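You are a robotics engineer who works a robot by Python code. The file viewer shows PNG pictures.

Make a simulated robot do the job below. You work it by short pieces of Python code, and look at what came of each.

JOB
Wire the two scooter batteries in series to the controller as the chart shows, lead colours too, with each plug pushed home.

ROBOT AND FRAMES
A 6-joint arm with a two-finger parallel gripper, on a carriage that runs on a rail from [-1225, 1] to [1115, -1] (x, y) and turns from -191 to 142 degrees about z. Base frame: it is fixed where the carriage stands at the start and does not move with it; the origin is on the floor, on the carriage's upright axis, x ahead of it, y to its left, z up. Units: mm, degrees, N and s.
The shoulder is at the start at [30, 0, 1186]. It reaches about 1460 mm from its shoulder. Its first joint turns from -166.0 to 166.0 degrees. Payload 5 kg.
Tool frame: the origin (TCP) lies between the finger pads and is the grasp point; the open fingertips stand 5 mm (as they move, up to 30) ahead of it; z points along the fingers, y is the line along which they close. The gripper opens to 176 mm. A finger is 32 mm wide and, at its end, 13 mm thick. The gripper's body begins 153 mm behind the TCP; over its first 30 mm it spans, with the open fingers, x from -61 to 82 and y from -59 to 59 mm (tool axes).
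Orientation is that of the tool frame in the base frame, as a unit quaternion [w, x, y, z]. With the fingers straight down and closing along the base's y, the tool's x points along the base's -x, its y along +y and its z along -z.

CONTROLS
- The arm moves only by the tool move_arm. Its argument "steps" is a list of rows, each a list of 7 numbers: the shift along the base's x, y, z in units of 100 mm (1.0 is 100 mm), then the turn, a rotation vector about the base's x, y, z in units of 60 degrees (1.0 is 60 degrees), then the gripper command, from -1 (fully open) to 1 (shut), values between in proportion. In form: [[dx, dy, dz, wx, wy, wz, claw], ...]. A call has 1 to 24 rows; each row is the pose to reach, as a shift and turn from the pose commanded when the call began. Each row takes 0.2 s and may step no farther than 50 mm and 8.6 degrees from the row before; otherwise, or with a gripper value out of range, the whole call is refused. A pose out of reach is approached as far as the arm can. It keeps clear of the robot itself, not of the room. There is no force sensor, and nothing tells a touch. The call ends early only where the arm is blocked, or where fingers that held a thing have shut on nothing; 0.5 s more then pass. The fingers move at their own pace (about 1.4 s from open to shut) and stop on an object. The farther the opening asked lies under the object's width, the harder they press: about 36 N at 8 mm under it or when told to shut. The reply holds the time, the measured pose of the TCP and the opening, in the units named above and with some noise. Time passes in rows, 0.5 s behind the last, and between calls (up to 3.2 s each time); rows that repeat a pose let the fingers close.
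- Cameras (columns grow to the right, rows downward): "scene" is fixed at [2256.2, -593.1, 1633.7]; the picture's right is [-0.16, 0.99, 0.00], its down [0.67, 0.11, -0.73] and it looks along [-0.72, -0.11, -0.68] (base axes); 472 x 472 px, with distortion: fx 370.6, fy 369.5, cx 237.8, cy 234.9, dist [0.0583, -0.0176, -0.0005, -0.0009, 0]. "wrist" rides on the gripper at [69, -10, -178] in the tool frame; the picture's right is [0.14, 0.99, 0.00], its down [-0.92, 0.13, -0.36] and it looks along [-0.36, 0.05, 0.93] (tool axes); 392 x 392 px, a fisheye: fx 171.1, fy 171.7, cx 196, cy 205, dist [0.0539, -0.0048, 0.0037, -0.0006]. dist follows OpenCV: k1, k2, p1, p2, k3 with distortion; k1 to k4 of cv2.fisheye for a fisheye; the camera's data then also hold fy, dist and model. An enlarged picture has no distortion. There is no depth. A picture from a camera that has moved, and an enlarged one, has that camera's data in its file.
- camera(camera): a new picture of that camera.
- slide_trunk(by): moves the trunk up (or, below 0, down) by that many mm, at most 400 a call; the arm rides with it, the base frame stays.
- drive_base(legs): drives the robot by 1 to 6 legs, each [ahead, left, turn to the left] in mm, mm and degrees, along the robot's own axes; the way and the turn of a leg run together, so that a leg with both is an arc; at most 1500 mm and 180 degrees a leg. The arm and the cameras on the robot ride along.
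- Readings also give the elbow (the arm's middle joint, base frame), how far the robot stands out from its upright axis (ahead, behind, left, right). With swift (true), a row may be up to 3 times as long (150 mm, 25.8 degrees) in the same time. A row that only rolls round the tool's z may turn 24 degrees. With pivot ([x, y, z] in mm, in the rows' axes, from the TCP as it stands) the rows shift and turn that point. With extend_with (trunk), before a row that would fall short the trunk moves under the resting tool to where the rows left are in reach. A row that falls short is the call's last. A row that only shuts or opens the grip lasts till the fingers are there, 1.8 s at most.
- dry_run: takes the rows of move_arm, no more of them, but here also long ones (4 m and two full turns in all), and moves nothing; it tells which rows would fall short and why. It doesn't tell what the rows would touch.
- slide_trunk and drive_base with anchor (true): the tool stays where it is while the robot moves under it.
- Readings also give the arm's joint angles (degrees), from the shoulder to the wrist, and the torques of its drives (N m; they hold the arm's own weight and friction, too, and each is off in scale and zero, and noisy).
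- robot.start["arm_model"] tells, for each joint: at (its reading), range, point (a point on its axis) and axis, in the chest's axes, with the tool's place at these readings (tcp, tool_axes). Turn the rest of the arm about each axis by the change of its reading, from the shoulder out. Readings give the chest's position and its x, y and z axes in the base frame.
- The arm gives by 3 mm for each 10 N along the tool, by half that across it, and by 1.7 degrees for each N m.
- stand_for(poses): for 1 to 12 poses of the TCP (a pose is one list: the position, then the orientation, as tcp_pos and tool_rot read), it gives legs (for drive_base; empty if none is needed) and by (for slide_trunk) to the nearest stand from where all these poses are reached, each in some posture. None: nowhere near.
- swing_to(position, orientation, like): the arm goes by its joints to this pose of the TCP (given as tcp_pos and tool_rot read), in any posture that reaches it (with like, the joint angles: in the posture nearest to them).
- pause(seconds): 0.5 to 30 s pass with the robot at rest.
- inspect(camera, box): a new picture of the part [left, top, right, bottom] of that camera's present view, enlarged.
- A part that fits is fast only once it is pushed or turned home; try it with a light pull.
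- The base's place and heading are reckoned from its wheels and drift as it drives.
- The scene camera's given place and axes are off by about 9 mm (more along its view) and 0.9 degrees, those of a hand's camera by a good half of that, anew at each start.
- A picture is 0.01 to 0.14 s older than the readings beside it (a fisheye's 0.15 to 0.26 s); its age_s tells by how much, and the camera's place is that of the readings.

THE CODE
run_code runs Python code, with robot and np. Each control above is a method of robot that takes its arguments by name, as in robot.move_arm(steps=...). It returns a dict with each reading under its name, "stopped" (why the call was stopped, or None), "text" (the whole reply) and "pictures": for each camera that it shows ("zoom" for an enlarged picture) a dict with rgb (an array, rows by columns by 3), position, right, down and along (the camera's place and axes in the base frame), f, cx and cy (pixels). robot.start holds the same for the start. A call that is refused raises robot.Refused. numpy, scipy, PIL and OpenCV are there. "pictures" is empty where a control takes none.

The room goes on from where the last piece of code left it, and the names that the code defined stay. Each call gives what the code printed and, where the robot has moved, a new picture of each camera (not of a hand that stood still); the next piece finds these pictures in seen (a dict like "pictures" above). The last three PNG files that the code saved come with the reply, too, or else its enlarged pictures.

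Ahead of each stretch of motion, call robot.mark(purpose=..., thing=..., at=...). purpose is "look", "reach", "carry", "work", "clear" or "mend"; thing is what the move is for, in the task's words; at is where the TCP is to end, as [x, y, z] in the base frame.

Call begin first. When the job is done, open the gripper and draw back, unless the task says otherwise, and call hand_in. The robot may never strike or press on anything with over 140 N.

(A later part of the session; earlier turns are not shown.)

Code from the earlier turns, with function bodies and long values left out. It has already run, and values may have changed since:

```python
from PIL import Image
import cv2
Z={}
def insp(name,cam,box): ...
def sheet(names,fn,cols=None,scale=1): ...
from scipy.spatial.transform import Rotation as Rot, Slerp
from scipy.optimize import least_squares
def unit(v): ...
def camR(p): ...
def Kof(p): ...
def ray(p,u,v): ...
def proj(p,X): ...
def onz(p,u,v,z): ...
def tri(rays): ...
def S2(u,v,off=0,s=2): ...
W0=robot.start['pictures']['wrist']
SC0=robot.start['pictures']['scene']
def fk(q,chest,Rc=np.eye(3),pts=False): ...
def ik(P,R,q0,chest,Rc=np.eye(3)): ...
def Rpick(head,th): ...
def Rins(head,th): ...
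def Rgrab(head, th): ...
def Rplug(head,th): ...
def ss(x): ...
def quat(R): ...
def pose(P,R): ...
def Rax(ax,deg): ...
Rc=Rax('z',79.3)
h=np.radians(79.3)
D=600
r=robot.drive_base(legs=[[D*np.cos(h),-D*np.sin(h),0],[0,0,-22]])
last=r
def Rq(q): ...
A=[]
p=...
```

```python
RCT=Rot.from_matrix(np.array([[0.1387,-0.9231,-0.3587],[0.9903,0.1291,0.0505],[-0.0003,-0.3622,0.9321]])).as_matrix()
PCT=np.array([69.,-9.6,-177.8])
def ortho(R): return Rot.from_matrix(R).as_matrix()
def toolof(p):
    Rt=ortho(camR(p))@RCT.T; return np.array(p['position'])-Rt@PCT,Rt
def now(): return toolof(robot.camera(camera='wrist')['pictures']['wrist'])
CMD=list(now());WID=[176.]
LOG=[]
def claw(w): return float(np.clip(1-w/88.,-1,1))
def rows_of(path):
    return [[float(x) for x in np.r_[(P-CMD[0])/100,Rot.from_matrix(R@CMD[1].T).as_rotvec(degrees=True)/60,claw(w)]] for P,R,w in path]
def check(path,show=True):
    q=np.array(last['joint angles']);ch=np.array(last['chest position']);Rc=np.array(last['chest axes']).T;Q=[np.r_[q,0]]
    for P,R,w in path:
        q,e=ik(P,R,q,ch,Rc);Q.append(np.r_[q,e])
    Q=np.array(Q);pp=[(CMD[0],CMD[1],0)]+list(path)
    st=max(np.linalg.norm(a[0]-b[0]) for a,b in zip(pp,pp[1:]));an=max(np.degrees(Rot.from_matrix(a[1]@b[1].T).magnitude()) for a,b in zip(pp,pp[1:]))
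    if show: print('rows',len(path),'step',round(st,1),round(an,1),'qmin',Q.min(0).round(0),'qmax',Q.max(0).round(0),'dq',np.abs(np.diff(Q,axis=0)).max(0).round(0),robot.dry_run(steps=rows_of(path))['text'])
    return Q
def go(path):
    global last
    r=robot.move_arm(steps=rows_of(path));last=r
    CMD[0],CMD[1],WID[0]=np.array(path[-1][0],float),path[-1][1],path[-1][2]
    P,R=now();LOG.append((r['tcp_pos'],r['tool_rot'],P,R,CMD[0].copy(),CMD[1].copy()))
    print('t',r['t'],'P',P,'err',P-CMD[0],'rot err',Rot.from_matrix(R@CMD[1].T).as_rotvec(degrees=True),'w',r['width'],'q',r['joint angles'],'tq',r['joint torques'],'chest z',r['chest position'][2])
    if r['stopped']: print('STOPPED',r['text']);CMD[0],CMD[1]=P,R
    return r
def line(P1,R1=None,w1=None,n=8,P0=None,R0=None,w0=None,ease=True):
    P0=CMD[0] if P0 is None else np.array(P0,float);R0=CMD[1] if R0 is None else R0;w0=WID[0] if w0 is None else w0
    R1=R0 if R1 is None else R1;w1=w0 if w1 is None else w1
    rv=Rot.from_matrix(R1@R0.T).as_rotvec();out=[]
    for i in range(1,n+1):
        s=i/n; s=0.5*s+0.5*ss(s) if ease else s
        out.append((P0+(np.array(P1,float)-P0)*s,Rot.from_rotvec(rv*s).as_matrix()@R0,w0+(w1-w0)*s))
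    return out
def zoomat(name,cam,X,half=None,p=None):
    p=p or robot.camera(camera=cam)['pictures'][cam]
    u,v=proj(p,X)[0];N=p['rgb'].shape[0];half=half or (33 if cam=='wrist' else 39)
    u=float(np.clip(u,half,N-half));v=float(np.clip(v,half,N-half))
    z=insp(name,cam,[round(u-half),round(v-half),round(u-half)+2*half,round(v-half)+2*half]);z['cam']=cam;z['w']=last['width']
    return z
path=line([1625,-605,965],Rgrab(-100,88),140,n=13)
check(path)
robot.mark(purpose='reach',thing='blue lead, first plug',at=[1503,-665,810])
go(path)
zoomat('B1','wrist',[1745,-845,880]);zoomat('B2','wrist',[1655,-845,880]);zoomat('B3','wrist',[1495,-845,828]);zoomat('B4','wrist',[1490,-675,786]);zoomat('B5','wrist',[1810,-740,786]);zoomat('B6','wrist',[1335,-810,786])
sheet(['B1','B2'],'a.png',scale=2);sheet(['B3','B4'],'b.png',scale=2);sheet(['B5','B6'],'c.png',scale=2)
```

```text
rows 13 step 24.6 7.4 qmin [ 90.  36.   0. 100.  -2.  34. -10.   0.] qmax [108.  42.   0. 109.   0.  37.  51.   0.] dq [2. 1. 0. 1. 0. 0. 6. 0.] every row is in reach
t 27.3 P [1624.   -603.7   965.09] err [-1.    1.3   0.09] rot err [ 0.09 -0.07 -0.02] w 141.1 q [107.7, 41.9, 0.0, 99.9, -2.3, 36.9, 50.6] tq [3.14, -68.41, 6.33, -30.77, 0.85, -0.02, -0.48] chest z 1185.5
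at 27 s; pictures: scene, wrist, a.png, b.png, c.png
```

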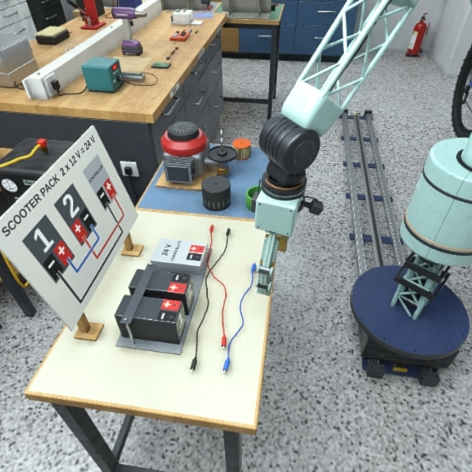

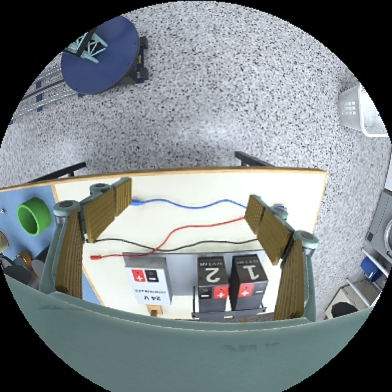

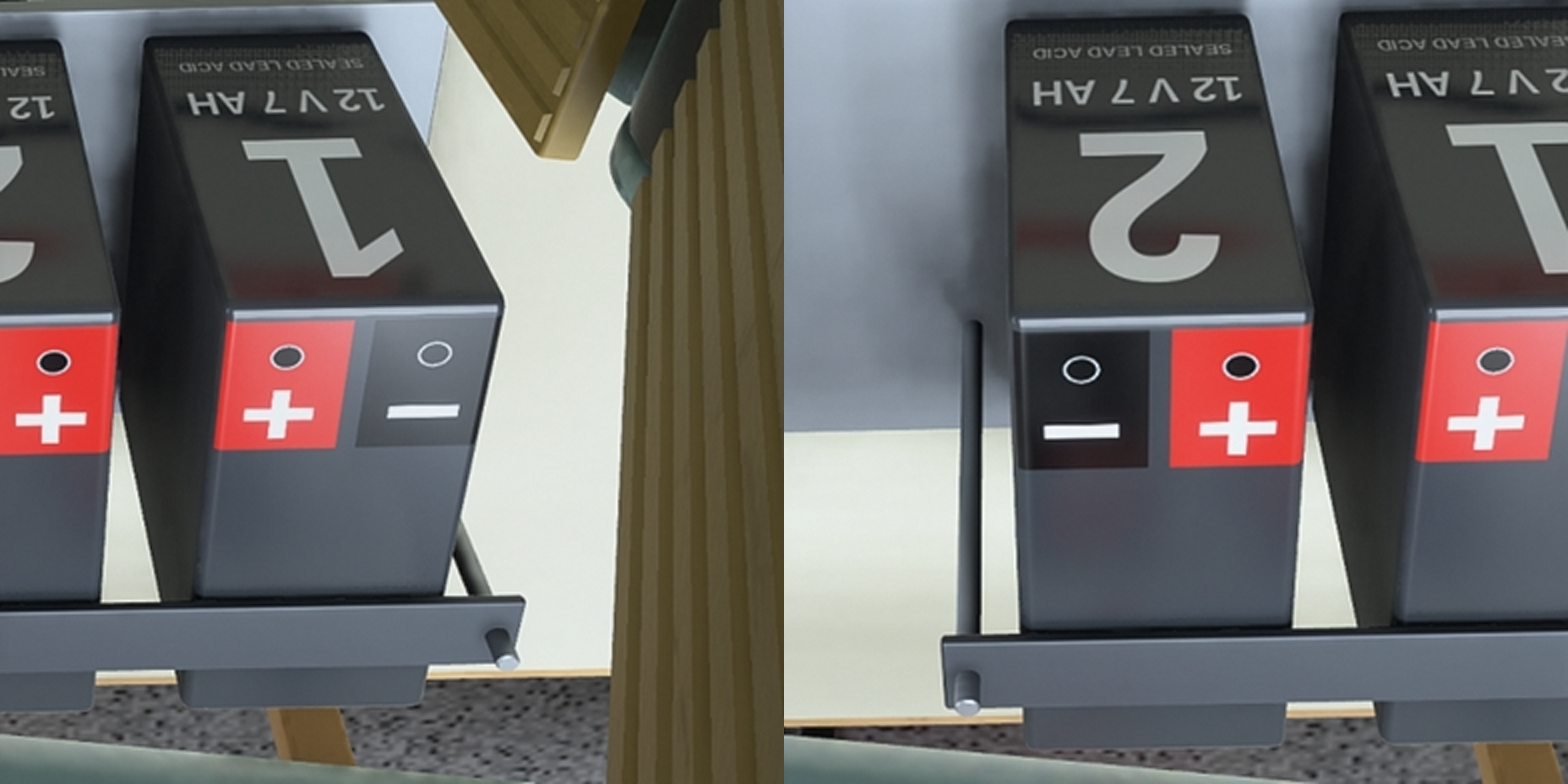

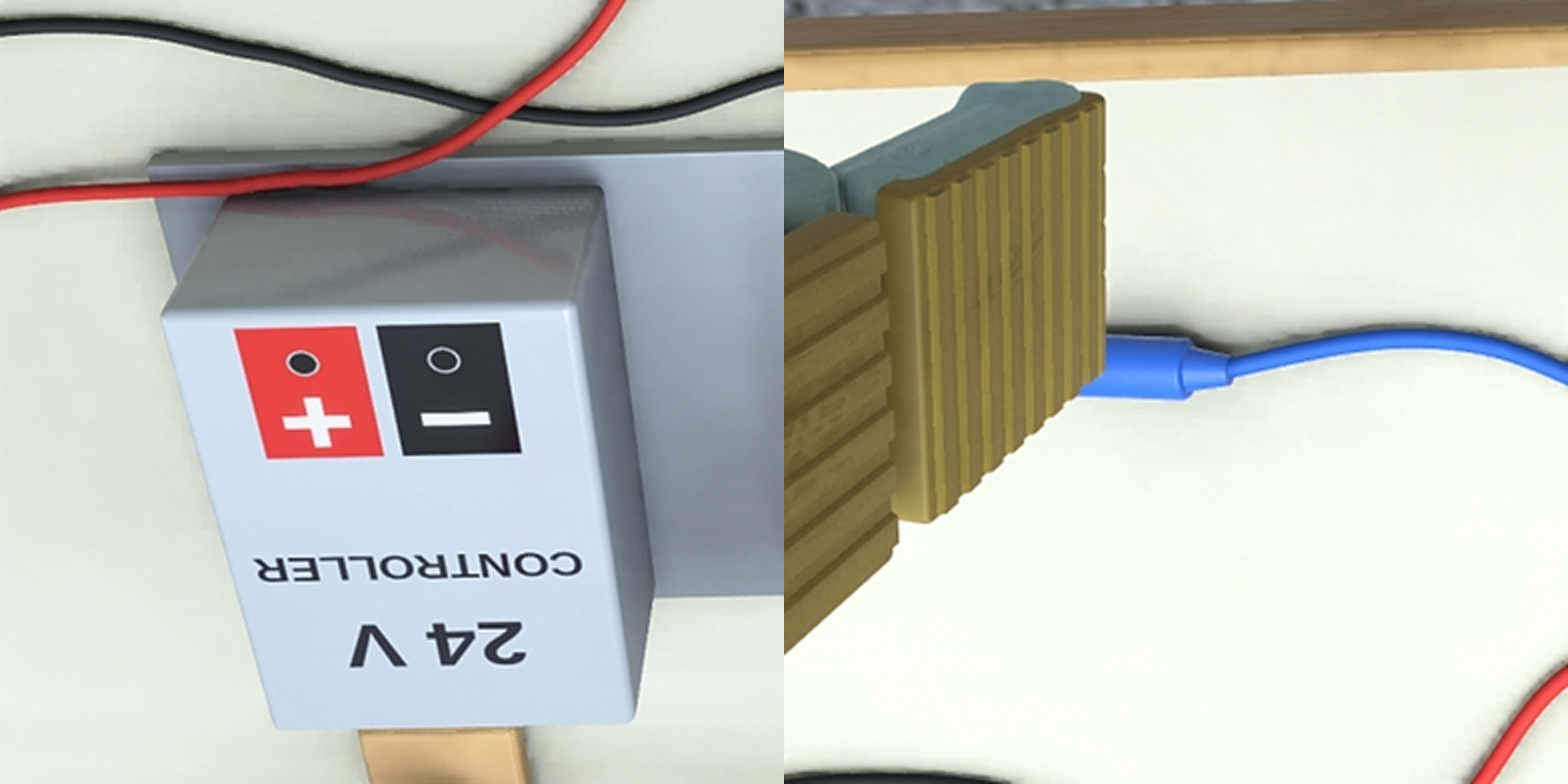

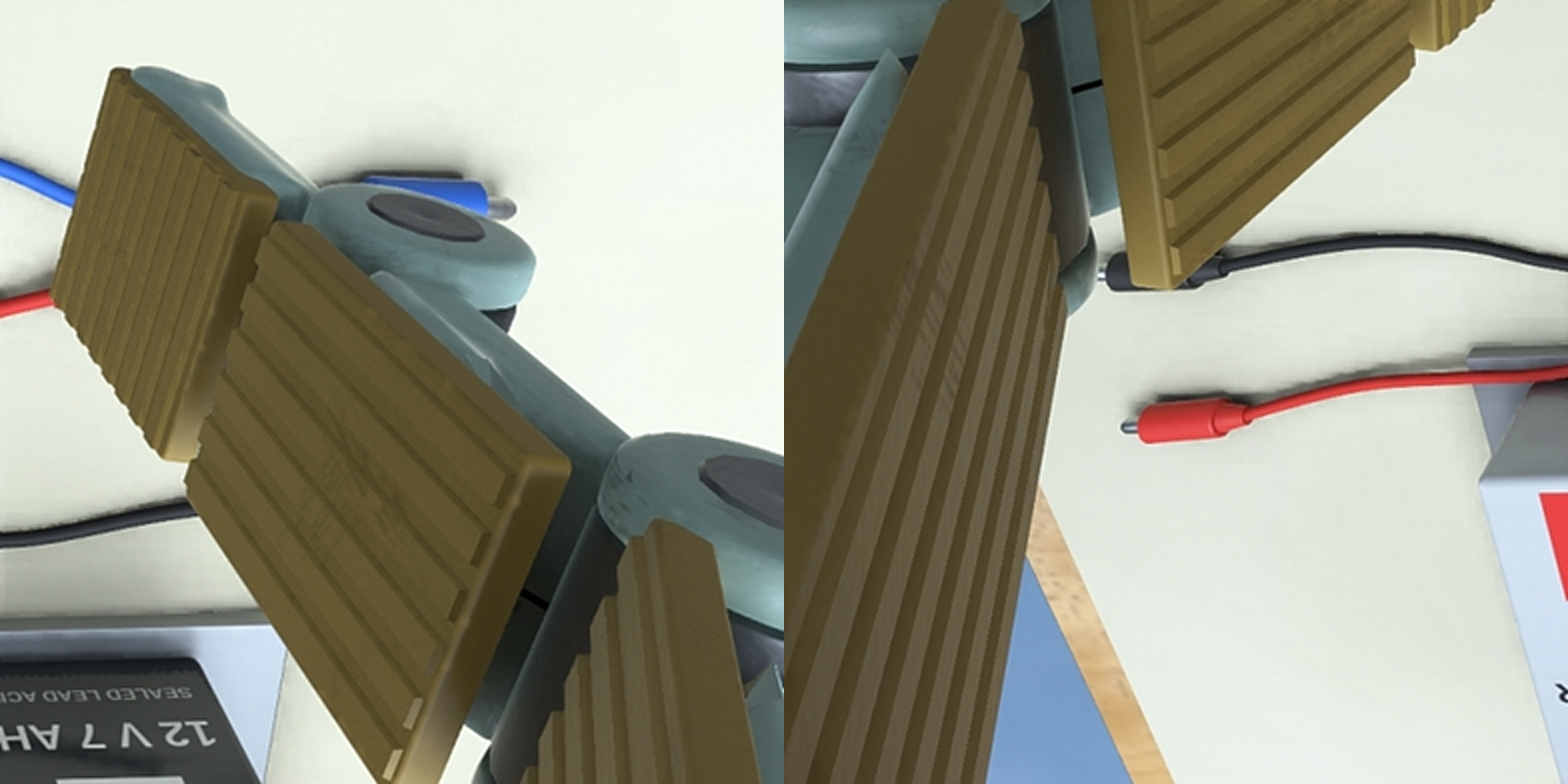

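```python
zoomat('B7','wrist',[1945,-620,780]);zoomat('B8','wrist',[1280,-625,780])
zoomat('Bs','scene',CMD[0]+[0,0,20]);Z['Bs']['T']=now()
path=line([1535,-668,905],Rgrab(-155,86),70,n=9)
check(path)
go(path)
zoomat('C1','wrist',[1745,-845,880]);zoomat('C2','wrist',[1655,-845,880]);zoomat('C3','wrist',[1495,-845,828]);zoomat('C4','wrist',[1490,-675,786]);zoomat('C5','wrist',[1810,-740,786]);zoomat('C6','wrist',[1335,-810,786])
zoomat('C7','wrist',CMD[0]+[0,0,-15],half=50);zoomat('C8','wrist',[1280,-625,780])
zoomat('Cs','scene',CMD[0]+[0,0,20]);Z['Cs']['T']=now()
sheet(['C1','C2','C3','C4'],'a.png',scale=2,cols=2);sheet(['C5','C6','C7','C8'],'b.png',scale=2,cols=2);sheet(['B7','B8'],'c.png',scale=2)
```

```text
rows 9 step 17.3 7.6 qmin [108.  42.   0.  99.  -7.  35.  51.   0.] qmax [114.  47.   0. 100.  -2.  37. 103.   0.] dq [1. 1. 0. 0. 1. 0. 7. 0.] every row is in reach
t 29.6 P [1534.44 -668.67  904.87] err [-0.56 -0.67 -0.13] rot err [ 0.15 -0.22 -0.1 ] w 70.1 q [114.6, 46.6, 0.0, 98.9, -6.4, 35.2, 102.3] tq [3.67, -69.31, 4.22, -29.17, 0.76, 0.06, -0.68] chest z 1185.5
at 30 s; pictures: scene, wrist, a.png, b.png, c.png
```

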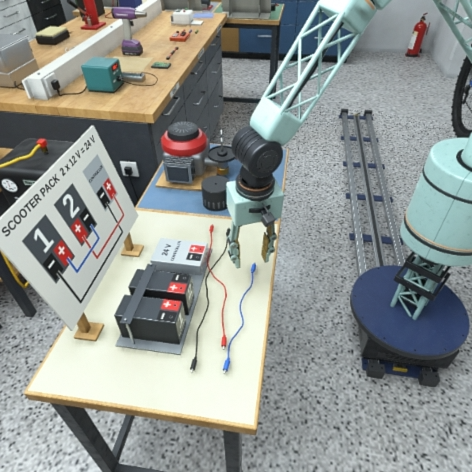

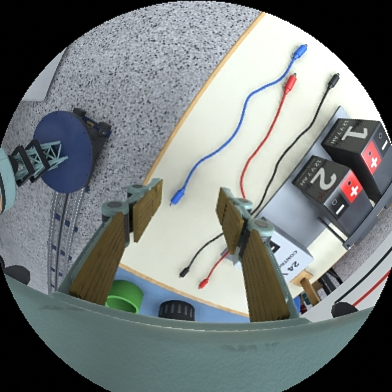

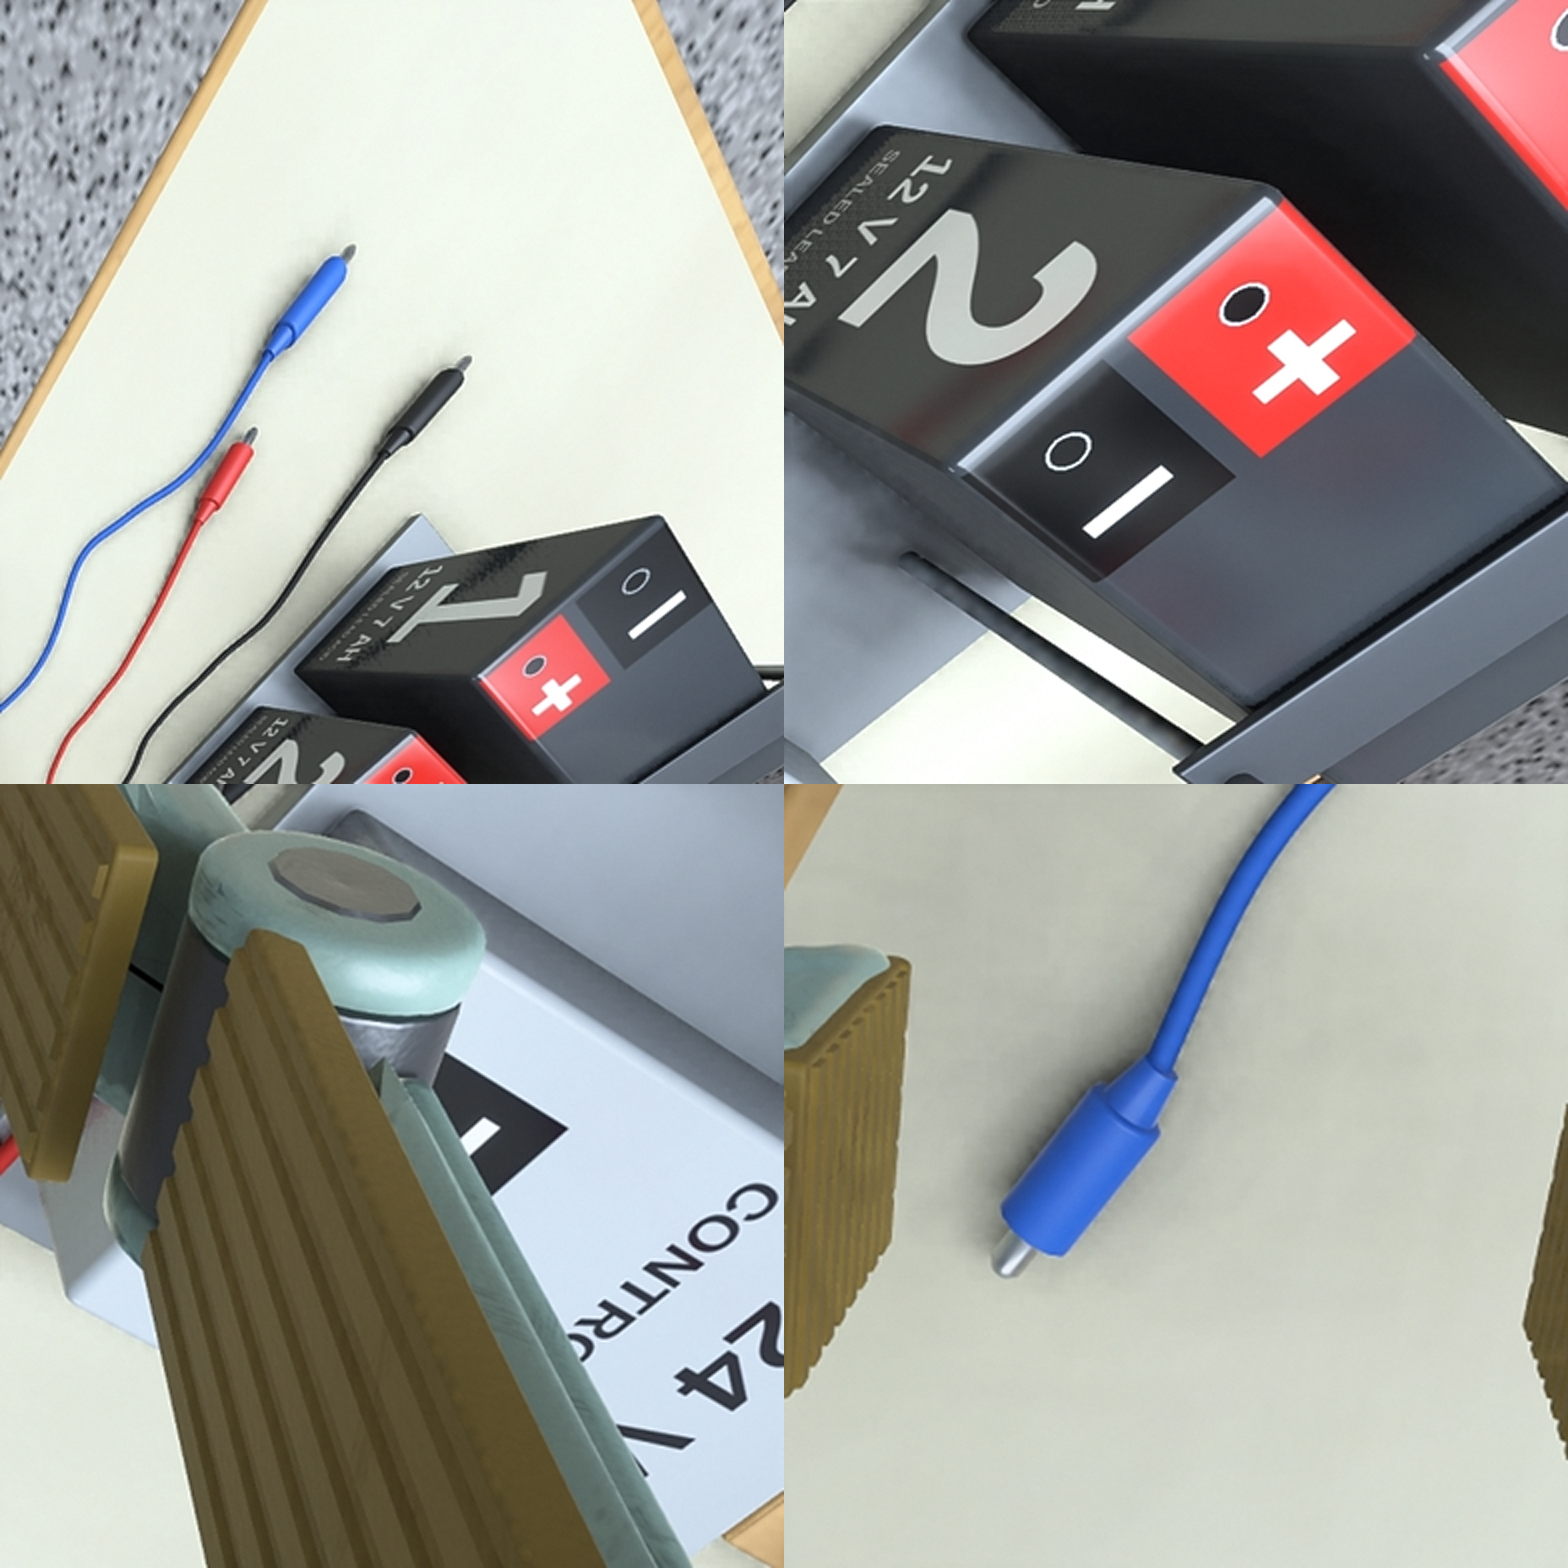

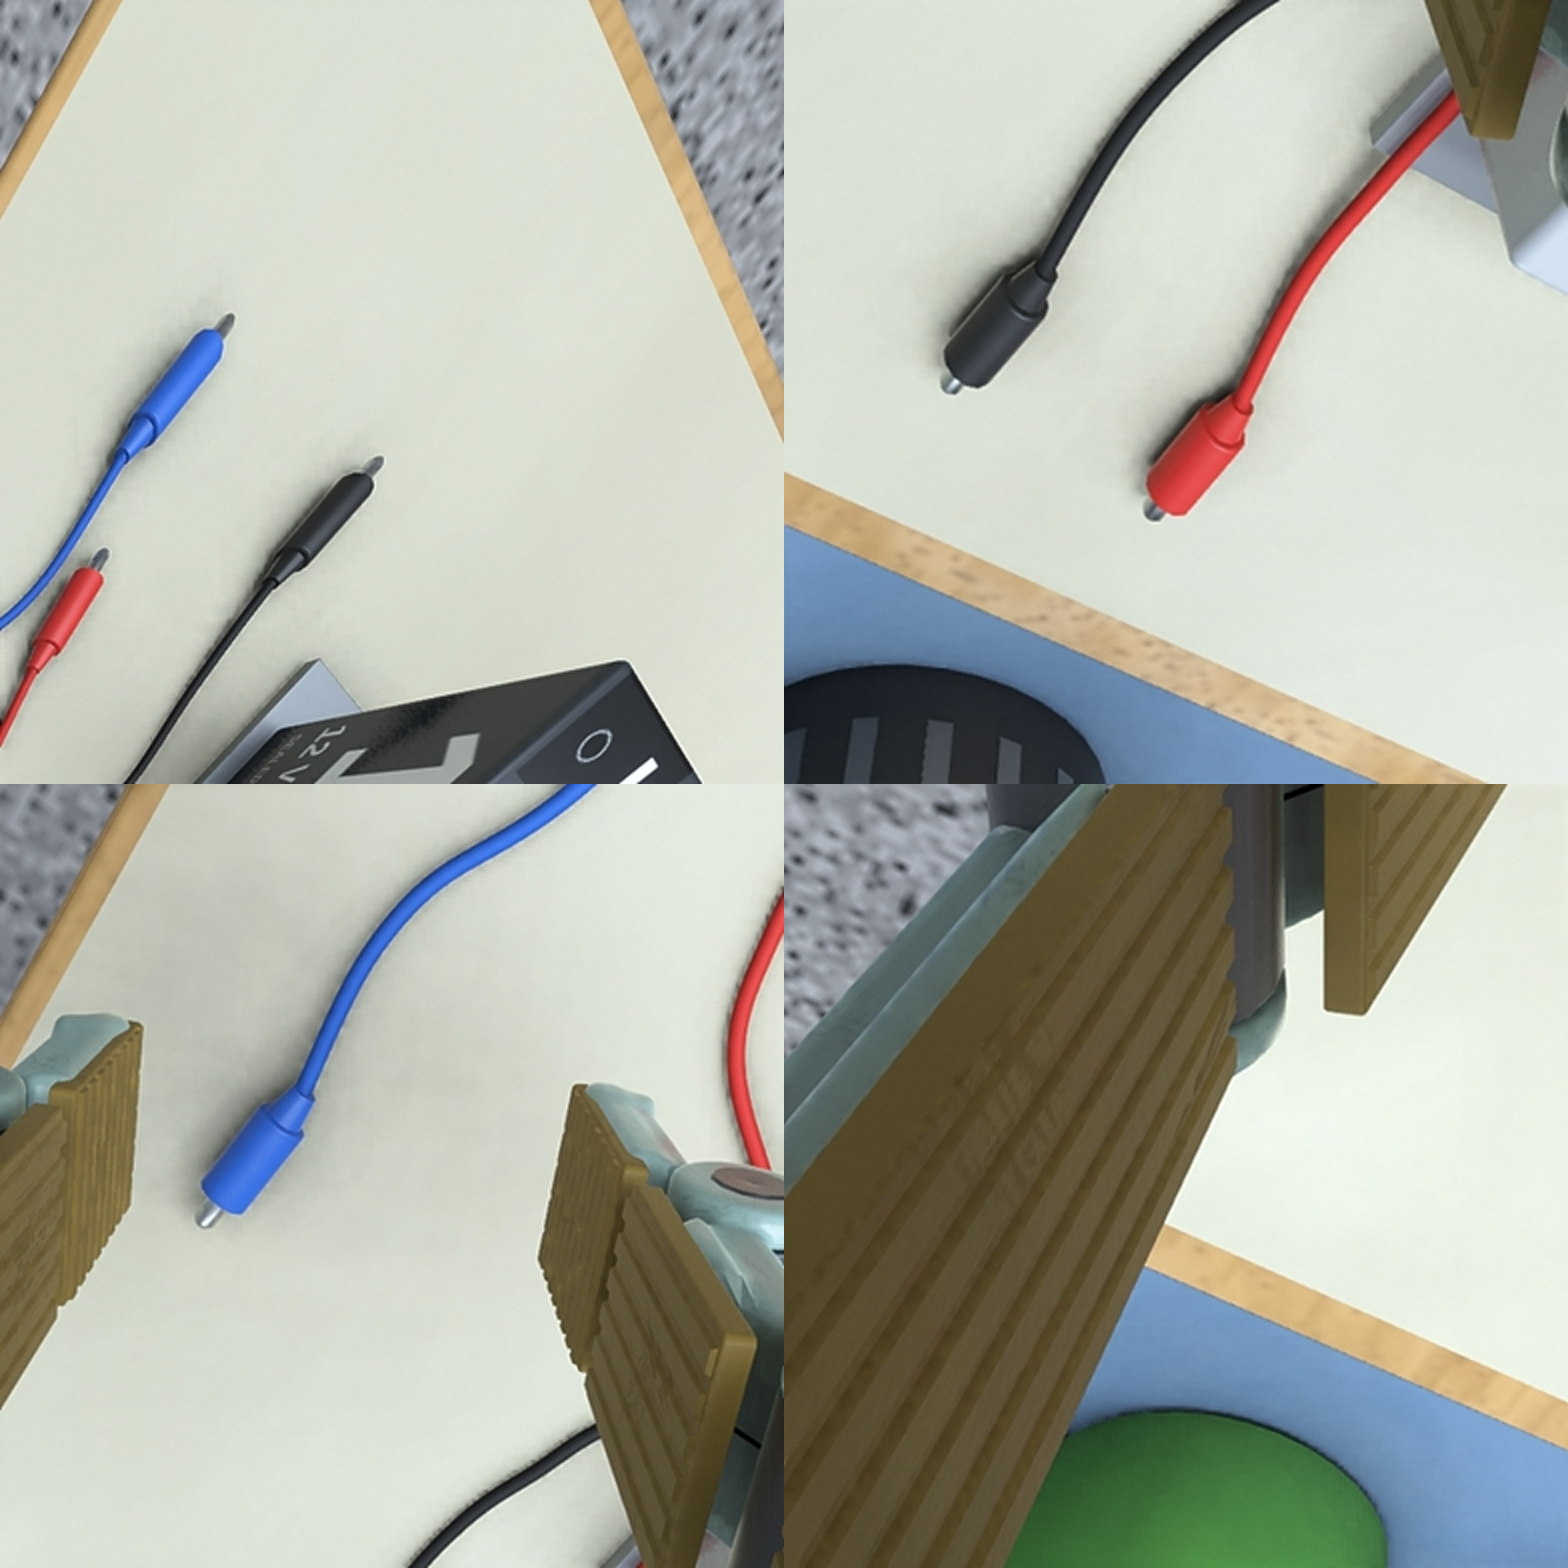

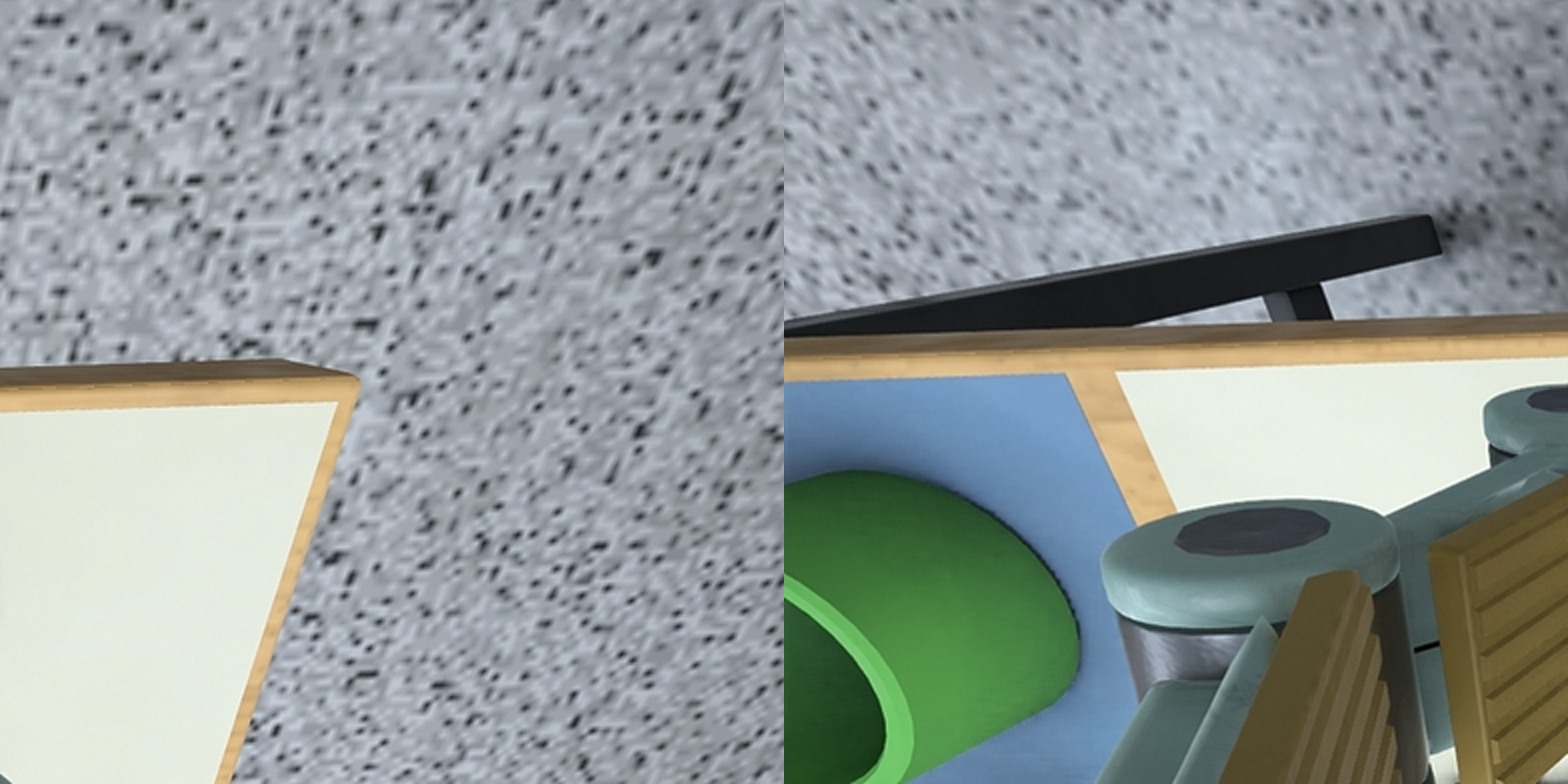

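```python
OBS=[]
def add(n,d,s=2):
    N=Z[n]['rgb'].shape[1]*s
    for k,(u,v) in d.items(): OBS.append((n,k,np.array(S2(u%N,v%N,0,s))))
add('bat',dict(s1m=(493,688),s1p=(542,548),s2p=(614,341),s2m=(656,220),p1=(448,537),p2=(524,331),m1=(397,677),m2=(569,211)))
add('ctl',dict(cm=(1578,448),cp=(1610,352),pc=(1533,345),mc=(1499,441)))
add('near',dict(kn=(264,690),rn=(649,411),bn=(660,702)))
add('far',dict(rf=(1216,179),kf=(1417,220),bf=(1726,643),bf_e=(1698,751),kf_e=(1394,310),rf_e=(1198,268)))
add('A_w1',dict(bf=(291,316),bf_e=(352,423)))
add('A_w2',dict(bn=(1087,329),kn=(911,397),T1=(1420,485)))
add('B1',dict(s1p=(287,357),s1m=(434,354),p1=(278,414),m1=(423,411)))
add('B2',dict(s2m=(1081,369),s2p=(1241,366),m2=(1081,431),p2=(1238,428)))
add('B3',dict(cp=(303,363),cm=(444,360),pc=(317,422),mc=(455,419)))
add('B4',dict(bf_e=(1229,370)));add('B5',dict(bn=(505,208)));add('B6',dict(rf=(1129,427),rf_e=(1247,413),kf_e=(1226,265)))
add('B7',dict(T1=(338,402)))
add('C1',dict(s1m=(636,581),s1p=(535,664),m1=(657,615),p1=(556,695)))
add('C2',dict(s2p=(1244,305),s2m=(1068,451),p2=(1303,362),m2=(1128,503)))
add('C4',dict(bf=(1008,1263),bf_e=(1160,1066)))
add('C5',dict(bn=(227,322),kn=(375,464),rn=(101,557)))
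add('C6',dict(kf=(951,383),rf=(1154,510),kf_e=(1044,271),rf_e=(1241,405)))
FOBS=[]
def addf(n,w,d,s=2):
    N=Z[n]['rgb'].shape[1]*s
    for (sx,sy),(u,v) in d.items(): FOBS.append((n,w,sx,sy,np.array(S2(u%N,v%N,0,s))))
addf('w_f1',176,{(1,-1):(703,181),(-1,-1):(706,273)});addf('w_f2',176,{(1,1):(868,142),(-1,1):(840,230)})
addf('B4',141,{(1,-1):(1105,95),(-1,-1):(1106,372)});addf('B5',141,{(1,1):(112,69),(-1,1):(53,297)})
addf('C7',70,{(1,-1):(143,1023),(-1,-1):(130,1205),(1,1):(574,1086),(-1,1):(538,1258)})
CAL={'w':np.zeros(6),'s':np.zeros(6)}
def isw(p): return p['rgb'].shape[0]==392
def cor(p,cal=None):
    cal=cal or CAL;q=dict(p);R=ortho(camR(p))
    if isw(p):
        c=cal['w'];Rt=R@RCT.T;q['position']=np.array(p['position'])+Rt@c[:3]
    else:
        c=cal['s'];q['position']=np.array(p['position'])+c[:3]
    R=R@Rot.from_rotvec(c[3:],degrees=True).as_matrix()
    q['right'],q['down'],q['along']=R.T
    return q
LM={}
def BA(show=True):
    names=sorted({k for n,k,uv in OBS if sum(1 for o in OBS if o[1]==k)>1});ws=sorted({o[1] for o in FOBS})
    for k in names:
        if k not in LM: LM[k]=tri([ray(cor(Z[n]),*uv) for n,kk,uv in OBS if kk==k])[0]
    x0=np.r_[CAL['w'],CAL['s'],30,np.ravel([[15,0] for w in ws]),np.ravel([LM[k] for k in names])]
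    o0=13+2*len(ws)
    def f(x,det=False):
        cal={'w':x[:6],'s':x[6:12]};L=dict(zip(names,x[o0:].reshape(-1,3)));C={n:cor(Z[n],cal) for n in {o[0] for o in OBS+FOBS}};r=[];D=[]
        def res(n,X,uv):
            o,d=ray(C[n],*uv);return np.cross(X-o,d)
        for n,k,uv in OBS:
            if k in L:
                e=res(n,L[k],uv);r+=list(e/(0.2 if k[0] in 'spmcT' else 0.35));D.append((n,k,round(float(np.linalg.norm(e)),2)))
        for n,w,sx,sy,uv in FOBS:
            P,R=Z[n]['T'] if 'T' in Z[n] else toolof(Z[n]);i=ws.index(w)
            e=res(n,P+R@[sx*x[12]/2,sy*(w+x[14+2*i])/2,x[13+2*i]],uv);r+=list(e/0.5);D.append((n,(sx,sy),round(float(np.linalg.norm(e)),2)))
        r+=list(x[:3]/5)+list(x[3:6]/0.6)+list(x[6:9]/15)+list(x[9:12]/1.)+list(x[14:o0:2]/1.0)
        for grp in [['s1m','s1p','s2p','s2m','p1','p2','m1','m2'],['cm','cp','pc','mc'],['bf','bn','rf','rn','kf','kn']]:
            z=np.array([L[k][2] for k in grp]);r+=list((z-z.mean())/0.3)
        return D if det else np.array(r)
    s=least_squares(f,x0,loss='soft_l1',f_scale=2);x=s.x
    sd=np.sqrt(np.diag(np.linalg.inv(s.jac.T@s.jac)))
    CAL['w']=x[:6];CAL['s']=x[6:12];LM.update(dict(zip(names,x[o0:].reshape(-1,3))))
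    print('wrist',x[:6],sd[:6]);print('scene',x[6:12],sd[6:12]);print('pad',x[12],ws,x[13:o0],sd[13:o0])
    if show:
        for i,k in enumerate(names): print(k,LM[k],sd[o0+3*i:o0+3*i+3])
    D=f(x,True);print('rms',np.sqrt(np.mean([d[2]**2 for d in D])),[d for d in D if d[2]>0.45])
BA()
sheet(['Bs','Cs'],'a.png',scale=2)
```

```text
wrist [ -0.4    5.44 -32.81  -0.69   0.42  -0.2 ] [0.36 0.28 4.95 0.03 0.06 0.08]
scene [-0.64 12.73 34.93  0.9  -0.56  0.76] [1.58 3.14 5.19 0.07 0.16 0.15]
pad 31.66711687155421 [70, 141, 176] [ -8.6    0.63 -20.69   0.8  -33.68   0.27] [5.61 0.58 5.5  0.77 5.38 0.82]
T1 [1935.59 -607.11  840.5 ] [0.76 0.83 4.93]
bf [1475.92 -663.89  843.8 ] [0.58 0.35 5.07]
bf_e [1513.73 -666.17  843.27] [0.51 0.37 5.05]
bn [1836.74 -691.03  843.53] [0.5  0.7  5.08]
cm [1516.87 -829.53  888.23] [0.54 0.62 5.11]
cp [1482.83 -829.49  888.16] [0.58 0.61 5.11]
kf [1325.2  -769.82  843.71] [1.01 0.53 5.09]
kf_e [1365.06 -769.11  844.09] [1.2  0.71 5.14]
kn [1845.98 -767.96  843.79] [0.56 0.81 5.1 ]
m1 [1766.55 -848.94  938.21] [0.54 0.88 5.13]
m2 [1644.06 -848.81  938.26] [0.48 0.8  5.14]
mc [1516.8  -849.37  887.99] [0.56 0.65 5.11]
p1 [1732.26 -848.95  938.16] [0.5  0.85 5.13]
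p2 [1678.27 -848.81  938.33] [0.47 0.82 5.14]
pc [1482.77 -849.26  888.01] [0.6  0.64 5.11]
rf [1316.27 -829.86  843.97] [0.98 0.62 5.08]
rf_e [1355.85 -826.13  844.81] [1.1  0.78 5.11]
rn [1775.26 -704.91  843.55] [0.5  0.63 5.09]
s1m [1766.48 -829.4   938.34] [0.51 0.84 5.13]
s1p [1732.58 -829.07  938.44] [0.48 0.82 5.13]
s2m [1644.21 -829.3   938.33] [0.45 0.77 5.14]
s2p [1678.26 -829.31  938.44] [0.45 0.78 5.14]
rms 0.4334806563758697 [('far', 'bf_e', 0.56), ('far', 'kf_e', 0.62), ('A_w2', 'bn', 0.63), ('A_w2', 'T1', 0.54), ('B5', 'bn', 1.41), ('B6', 'rf', 0.78), ('B6', 'rf_e', 0.88), ('B6', 'kf_e', 1.08), ('B7', 'T1', 0.85), ('C4', 'bf', 0.59), ('C4', 'bf_e', 0.73), ('C5', 'bn', 0.53), ('C6', 'rf', 0.7), ('w_f1', (1, -1), 0.49), ('w_f1', (-1, -1), 0.84), ('w_f2', (-1, 1), 0.66), ('C7', (1, -1), 0.54)]
at 30 s; pictures: a.png
```

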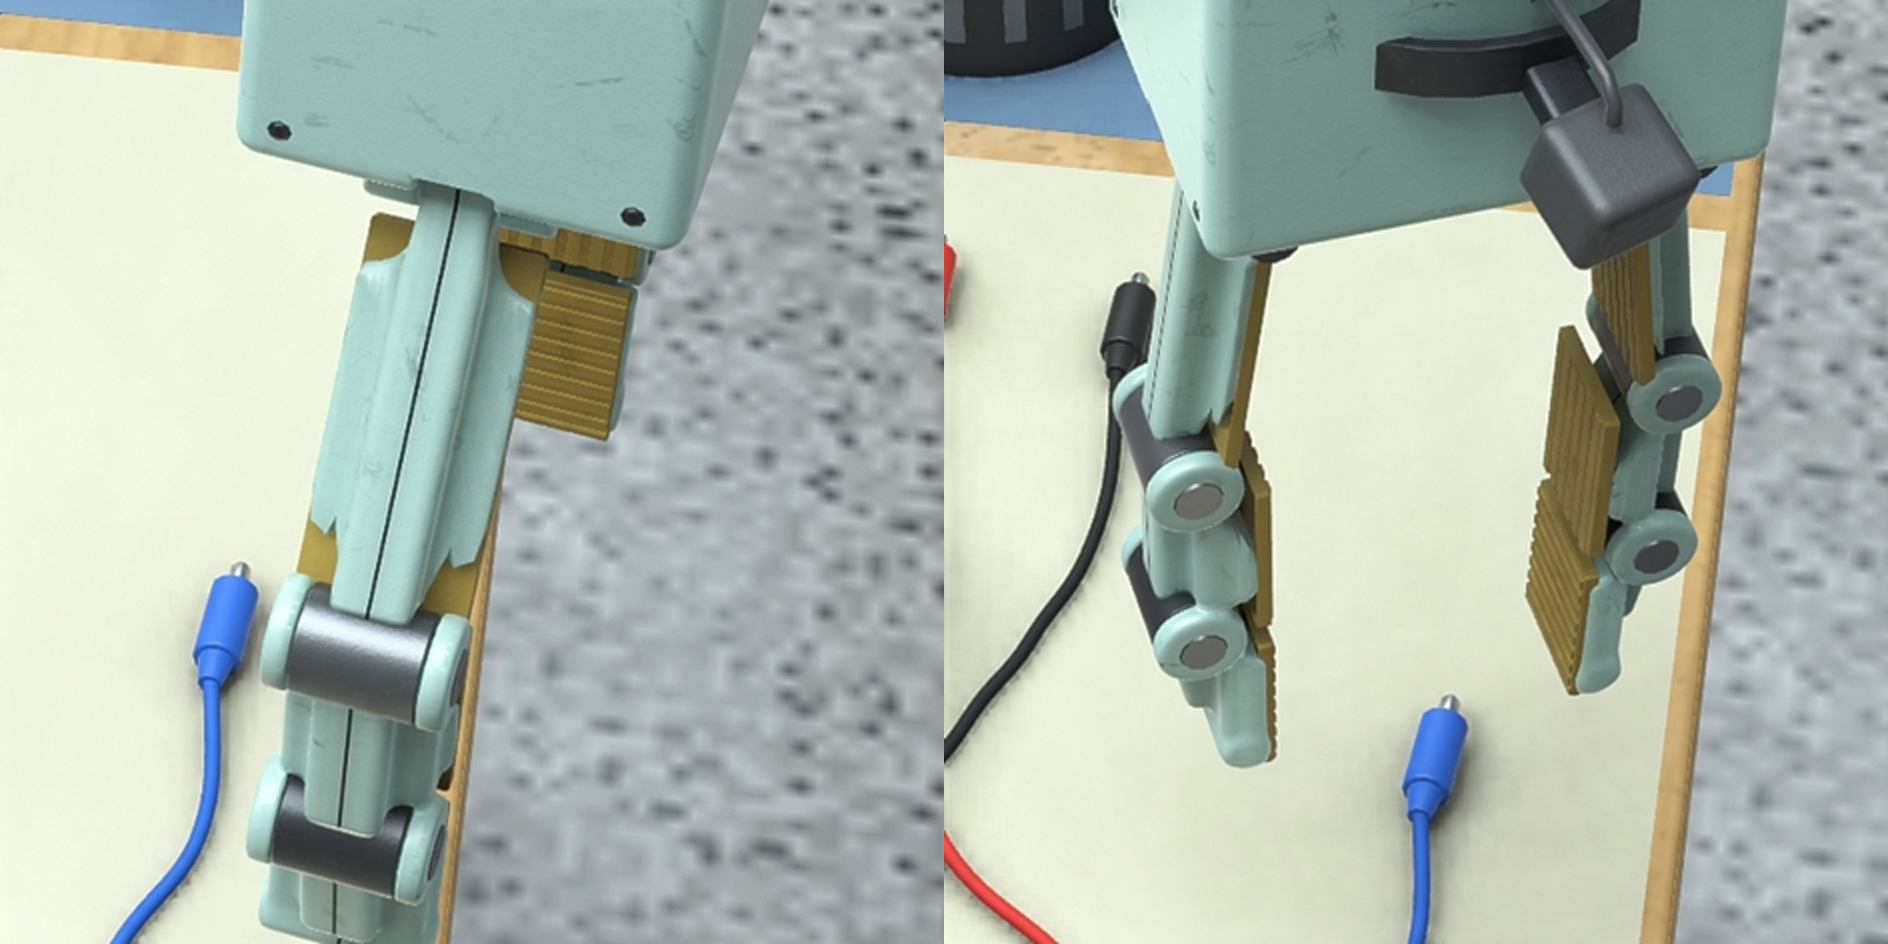

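```python
ST={}
def mkstop(sid,p,tcp,rot,cmd=None):
    P,R=toolof(p);ST[sid]=dict(P0=(P+np.array(tcp))/2,R0=Rot.from_matrix([R,Rq(rot)]).mean().as_matrix(),d=np.zeros(6),cmd=cmd,Pp=P,Pt=np.array(tcp))
mkstop('0',W0,robot.start['tcp_pos'],robot.start['tool_rot'])
mkstop('A',Z['A'],[1730.6,-373.0,986.0],[0.001,0.203,0.979,0.002],toolof(Z['A']))
mkstop('B',Z['B1'],LOG[0][0],LOG[0][1],LOG[0][4:6]);mkstop('C',Z['C1'],LOG[1][0],LOG[1][1],LOG[1][4:6])
for n in Z:
    if n[0] in 'ABC': Z[n]['sid']=n[0]
Z['w_f1']['sid']=Z['w_f2']['sid']='0'
def Tst(sid,d=None):
    s=ST[sid];d=s['d'] if d is None else d
    return s['P0']+d[:3],Rot.from_rotvec(d[3:],degrees=True).as_matrix()@s['R0']
def cor(p,cal=None,T=None):
    cal=cal or CAL;q=dict(p)
    if isw(p):
        if T is None: T=Tst(p['sid']) if 'sid' in p else toolof(p)
        c=cal['w'];q['position']=T[0]+T[1]@(PCT+c[:3]);R=T[1]@RCT
    else:
        c=cal['s'];q['position']=np.array(p['position'])+c[:3];R=RSC
    R=R@Rot.from_rotvec(c[3:],degrees=True).as_matrix()
    q['right'],q['down'],q['along']=R.T
    return q
RSC=ortho(camR(SC0))
addf('A_s1',176,{(-1,-1):(252,794)});addf('A_s2',176,{(-1,1):(1271,828)})
addf('Bs',141,{(1,-1):(607,439)})
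addf('Cs',70,{(1,-1):(1568,693),(-1,-1):(1525,596),(1,1):(1275,760)})
CAL={'w':np.zeros(6),'s':np.zeros(6)};LM={};TIP={}
def BA(show=True):
    names=sorted({k for n,k,uv in OBS if sum(1 for o in OBS if o[1]==k)>1});ws=sorted({o[1] for o in FOBS})
    sids=sorted({Z[o[0]]['sid'] for o in OBS+FOBS if 'sid' in Z[o[0]]})
    for k in names:
        if k not in LM: LM[k]=tri([ray(cor(Z[n]),*uv) for n,kk,uv in OBS if kk==k])[0]
    x0=np.r_[CAL['w'],CAL['s'],31,np.ravel([[TIP.get(w,15),0] for w in ws]),np.ravel([ST[s]['d'] for s in sids]),np.ravel([LM[k] for k in names])]
    o1=13+2*len(ws);o0=o1+6*len(sids)
    loc=lambda n,uv: unit([(uv[0]-Z[n]['cx'])/Z[n]['f'],(uv[1]-Z[n]['cy'])/Z[n].get('fy',Z[n]['f']),1])
    DL=np.array([loc(o[0],o[-1]) for o in [o for o in OBS if o[1] in names]+FOBS])
    def f(x,det=False):
        cal={'w':x[:6],'s':x[6:12]};L=dict(zip(names,x[o0:].reshape(-1,3)));dd=x[o1:o0].reshape(-1,6);T={s:Tst(s,d) for s,d in zip(sids,dd)}
        Rw=RCT@Rot.from_rotvec(x[3:6],degrees=True).as_matrix();Cs=(SC0['position']+x[6:9],RSC@Rot.from_rotvec(x[9:12],degrees=True).as_matrix())
        Cw={s:(T[s][0]+T[s][1]@(PCT+x[:3]),T[s][1]@Rw) for s in sids}
        X=[];O=[];RR=[];sg=[];D=[]
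        for n,k,uv in OBS:
            if k in L:
                c=Cw[Z[n]['sid']] if isw(Z[n]) else Cs;X.append(L[k]);O.append(c[0]);RR.append(c[1]);sg.append(0.18 if k[0] in 'spmcT' else 0.4);D.append((n,k))
        for n,w,sx,sy,uv in FOBS:
            P,R=T[Z[n]['sid']];i=ws.index(w);c=Cw[Z[n]['sid']] if isw(Z[n]) else Cs
            X.append(P+R@[sx*x[12]/2,sy*(w+x[14+2*i])/2,x[13+2*i]]);O.append(c[0]);RR.append(c[1]);sg.append(0.45);D.append((n,(sx,sy)))
        e=np.cross(np.array(X)-np.array(O),np.einsum('nij,nj->ni',np.array(RR),DL))
        if det: return [d+(round(float(np.linalg.norm(v)),2),) for d,v in zip(D,e)]
        r=list((e/np.array(sg)[:,None]).ravel())
        r+=list(x[:3]/5)+list(x[3:6]/0.6)+list(x[6:9]/15)+list(x[9:12]/1.)+list(x[14:o1:2]/0.7)+list((dd/[.6,.6,.6,.08,.08,.08]).ravel())+[(x[13+2*ws.index(176)]-5)/0.4]
        for grp in [['s1m','s1p','s2p','s2m','p1','p2','m1','m2'],['cm','cp','pc','mc'],['bf','bn','rf','rn','kf','kn']]:
            z=np.array([L[k][2] for k in grp]);r+=list((z-z.mean())/0.3)
        return np.array(r)
    s=least_squares(f,x0,method='lm');x=s.x
    sd=np.sqrt(np.diag(np.linalg.inv(s.jac.T@s.jac)))
    CAL['w']=x[:6];CAL['s']=x[6:12];LM.update(dict(zip(names,x[o0:].reshape(-1,3))));TIP.update(zip(ws,x[13:o1:2]))
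    print('wrist',x[:6],sd[:6]);print('scene',x[6:12],sd[6:12]);print('pad',x[12],ws,x[13:o1],sd[13:o1])
    for sid,d in zip(sids,x[o1:o0].reshape(-1,6)):
        ST[sid]['d']=d;c=ST[sid]['cmd']
        if c is not None: P,R=Tst(sid);print(sid,d,'vs cmd',P-c[0],Rot.from_matrix(R@c[1].T).as_rotvec(degrees=True))
    if show:
        for i,k in enumerate(names): print(k,LM[k],sd[o0+3*i:o0+3*i+3])
    D=f(x,True);print('rms',np.sqrt(np.mean([d[2]**2 for d in D])),[d for d in D if d[2]>0.45])
BA()
```

```text
wrist [-1.86  6.5   5.65 -0.26  0.26 -0.36] [0.34 0.38 0.69 0.07 0.09 0.08]
scene [-6.83 10.59 -2.3   0.67 -0.52  0.42] [1.69 2.24 1.86 0.07 0.13 0.09]
pad 31.532974917126438 [70, 141, 176] [29.89  0.58 18.06  0.52  4.95 -0.04] [0.75 0.34 0.8  0.53 0.4  0.48]
A [-0.18 -0.03 -0.22 -0.06  0.   -0.07] vs cmd [-0.47  0.15 -0.66] [-0.04 -0.02 -0.09]
B [-0.47 -0.22  0.74  0.02 -0.07 -0.12] vs cmd [-2.22  0.48  0.03] [ 0.04 -0.16 -0.17]
C [ 0.66  0.23 -0.52  0.03  0.03  0.17] vs cmd [-0.67 -0.45 -0.34] [ 0.16 -0.19  0.1 ]
T1 [1936.93 -609.52  796.74] [1.07 0.89 1.34]
bf [1474.19 -664.49  805.69] [0.71 0.59 0.97]
bf_e [1512.47 -666.5   805.77] [0.65 0.59 1.1 ]
bn [1834.29 -690.21  805.46] [0.66 0.7  0.95]
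cm [1515.87 -829.54  849.34] [0.71 0.81 0.97]
cp [1481.94 -829.61  849.23] [0.77 0.83 0.98]
kf [1325.87 -770.16  805.55] [1.21 0.88 0.99]
kf_e [1364.5  -769.58  805.21] [1.45 1.   1.54]
kn [1843.87 -766.67  805.61] [0.73 0.83 0.96]
m1 [1764.26 -848.51  899.13] [0.67 0.89 0.89]
m2 [1642.38 -848.65  899.13] [0.6  0.84 0.89]
mc [1515.8  -849.32  848.97] [0.74 0.86 0.97]
p1 [1730.13 -848.59  899.06] [0.64 0.87 0.89]
p2 [1676.41 -848.56  899.22] [0.61 0.85 0.89]
pc [1481.89 -849.31  848.96] [0.79 0.87 0.98]
rf [1316.84 -829.75  805.6 ] [1.23 1.   0.99]
rf_e [1355.07 -826.65  805.17] [1.39 1.12 1.43]
rn [1772.95 -704.15  805.49] [0.64 0.68 0.96]
s1m [1764.15 -829.03  899.39] [0.65 0.85 0.88]
s1p [1730.41 -828.77  899.49] [0.62 0.83 0.88]
s2m [1642.48 -829.2   899.33] [0.58 0.8  0.89]
s2p [1676.35 -829.14  899.46] [0.58 0.81 0.88]
rms 0.28407077028734506 [('far', 'kf_e', 0.68), ('A_w1', 'bf', 0.54), ('A_w2', 'bn', 0.55), ('B6', 'kf_e', 0.72), ('C4', 'bf', 0.46), ('C4', 'bf_e', 0.47), ('C5', 'bn', 0.59), ('B5', (-1, 1), 0.46)]
at 30 s; pictures: none, as the robot has not moved
```

```python
PL=dict(rp=2.5,Lp=11.0,rb=6.0,Lb=22.0,Le=8.0)
def basis(a):
    a=unit(a);u=unit(np.cross(a,[0.3,0.5,0.81]));return u,np.cross(a,u)
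def circ(c,a,r,n=40):
    u,v=basis(a);t=np.linspace(0,2*np.pi,n);return np.array(c)+r*(np.outer(np.cos(t),u)+np.outer(np.sin(t),v))
def plugcurves(F,a):  # F centre of front face, a toward pin
    a=unit(a);return [circ(F,a,PL['rb']),circ(F-a*PL['Lb'],a,PL['rb']),circ(F+a*(PL['Lp']-PL['rp']),a,PL['rp']),circ(F-a*(PL['Lb']+PL['Le']),a,2.7),np.array([F+a*PL['Lp'],F-a*(PL['Lb']+PL['Le'])])]
def overlay(n,curves,centre,span=70,out=800,cols=None):
    p=cor(Z[n]);c=proj(p,centre)[0];dep=(np.array(centre)-p['position'])@p['along'];s=out/(span*p['f']/dep)
    M=np.array([[s,0,out/2-s*c[0]],[0,s,out/2-s*c[1]]])
    im=cv2.warpAffine(np.ascontiguousarray(Z[n]['rgb']),M,(out,out),flags=cv2.INTER_CUBIC)
    for i,cu in enumerate(curves):
        q=proj(p,cu)*s+M[:,2];cv2.polylines(im,[(q*16).astype(np.int32)],False,cols[i] if cols else (0,255,0),1,cv2.LINE_AA,4)
    Z[n]['M']=M
    return im
def save(fn,ims): Image.fromarray(np.hstack(ims)).save(fn)
a=unit((LM['bf']-LM['bf_e'])*[1,1,0]);F=LM['bf']-a*8.5
print(F,np.degrees(np.arctan2(a[1],a[0])))
save('a.png',[overlay(n,plugcurves(F,a),F-a*10,60,600) for n in ['C4','A_w1','far']])
```

```text
[1482.68 -664.93  805.69] 176.9950595012886
at 30 s; pictures: a.png
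```

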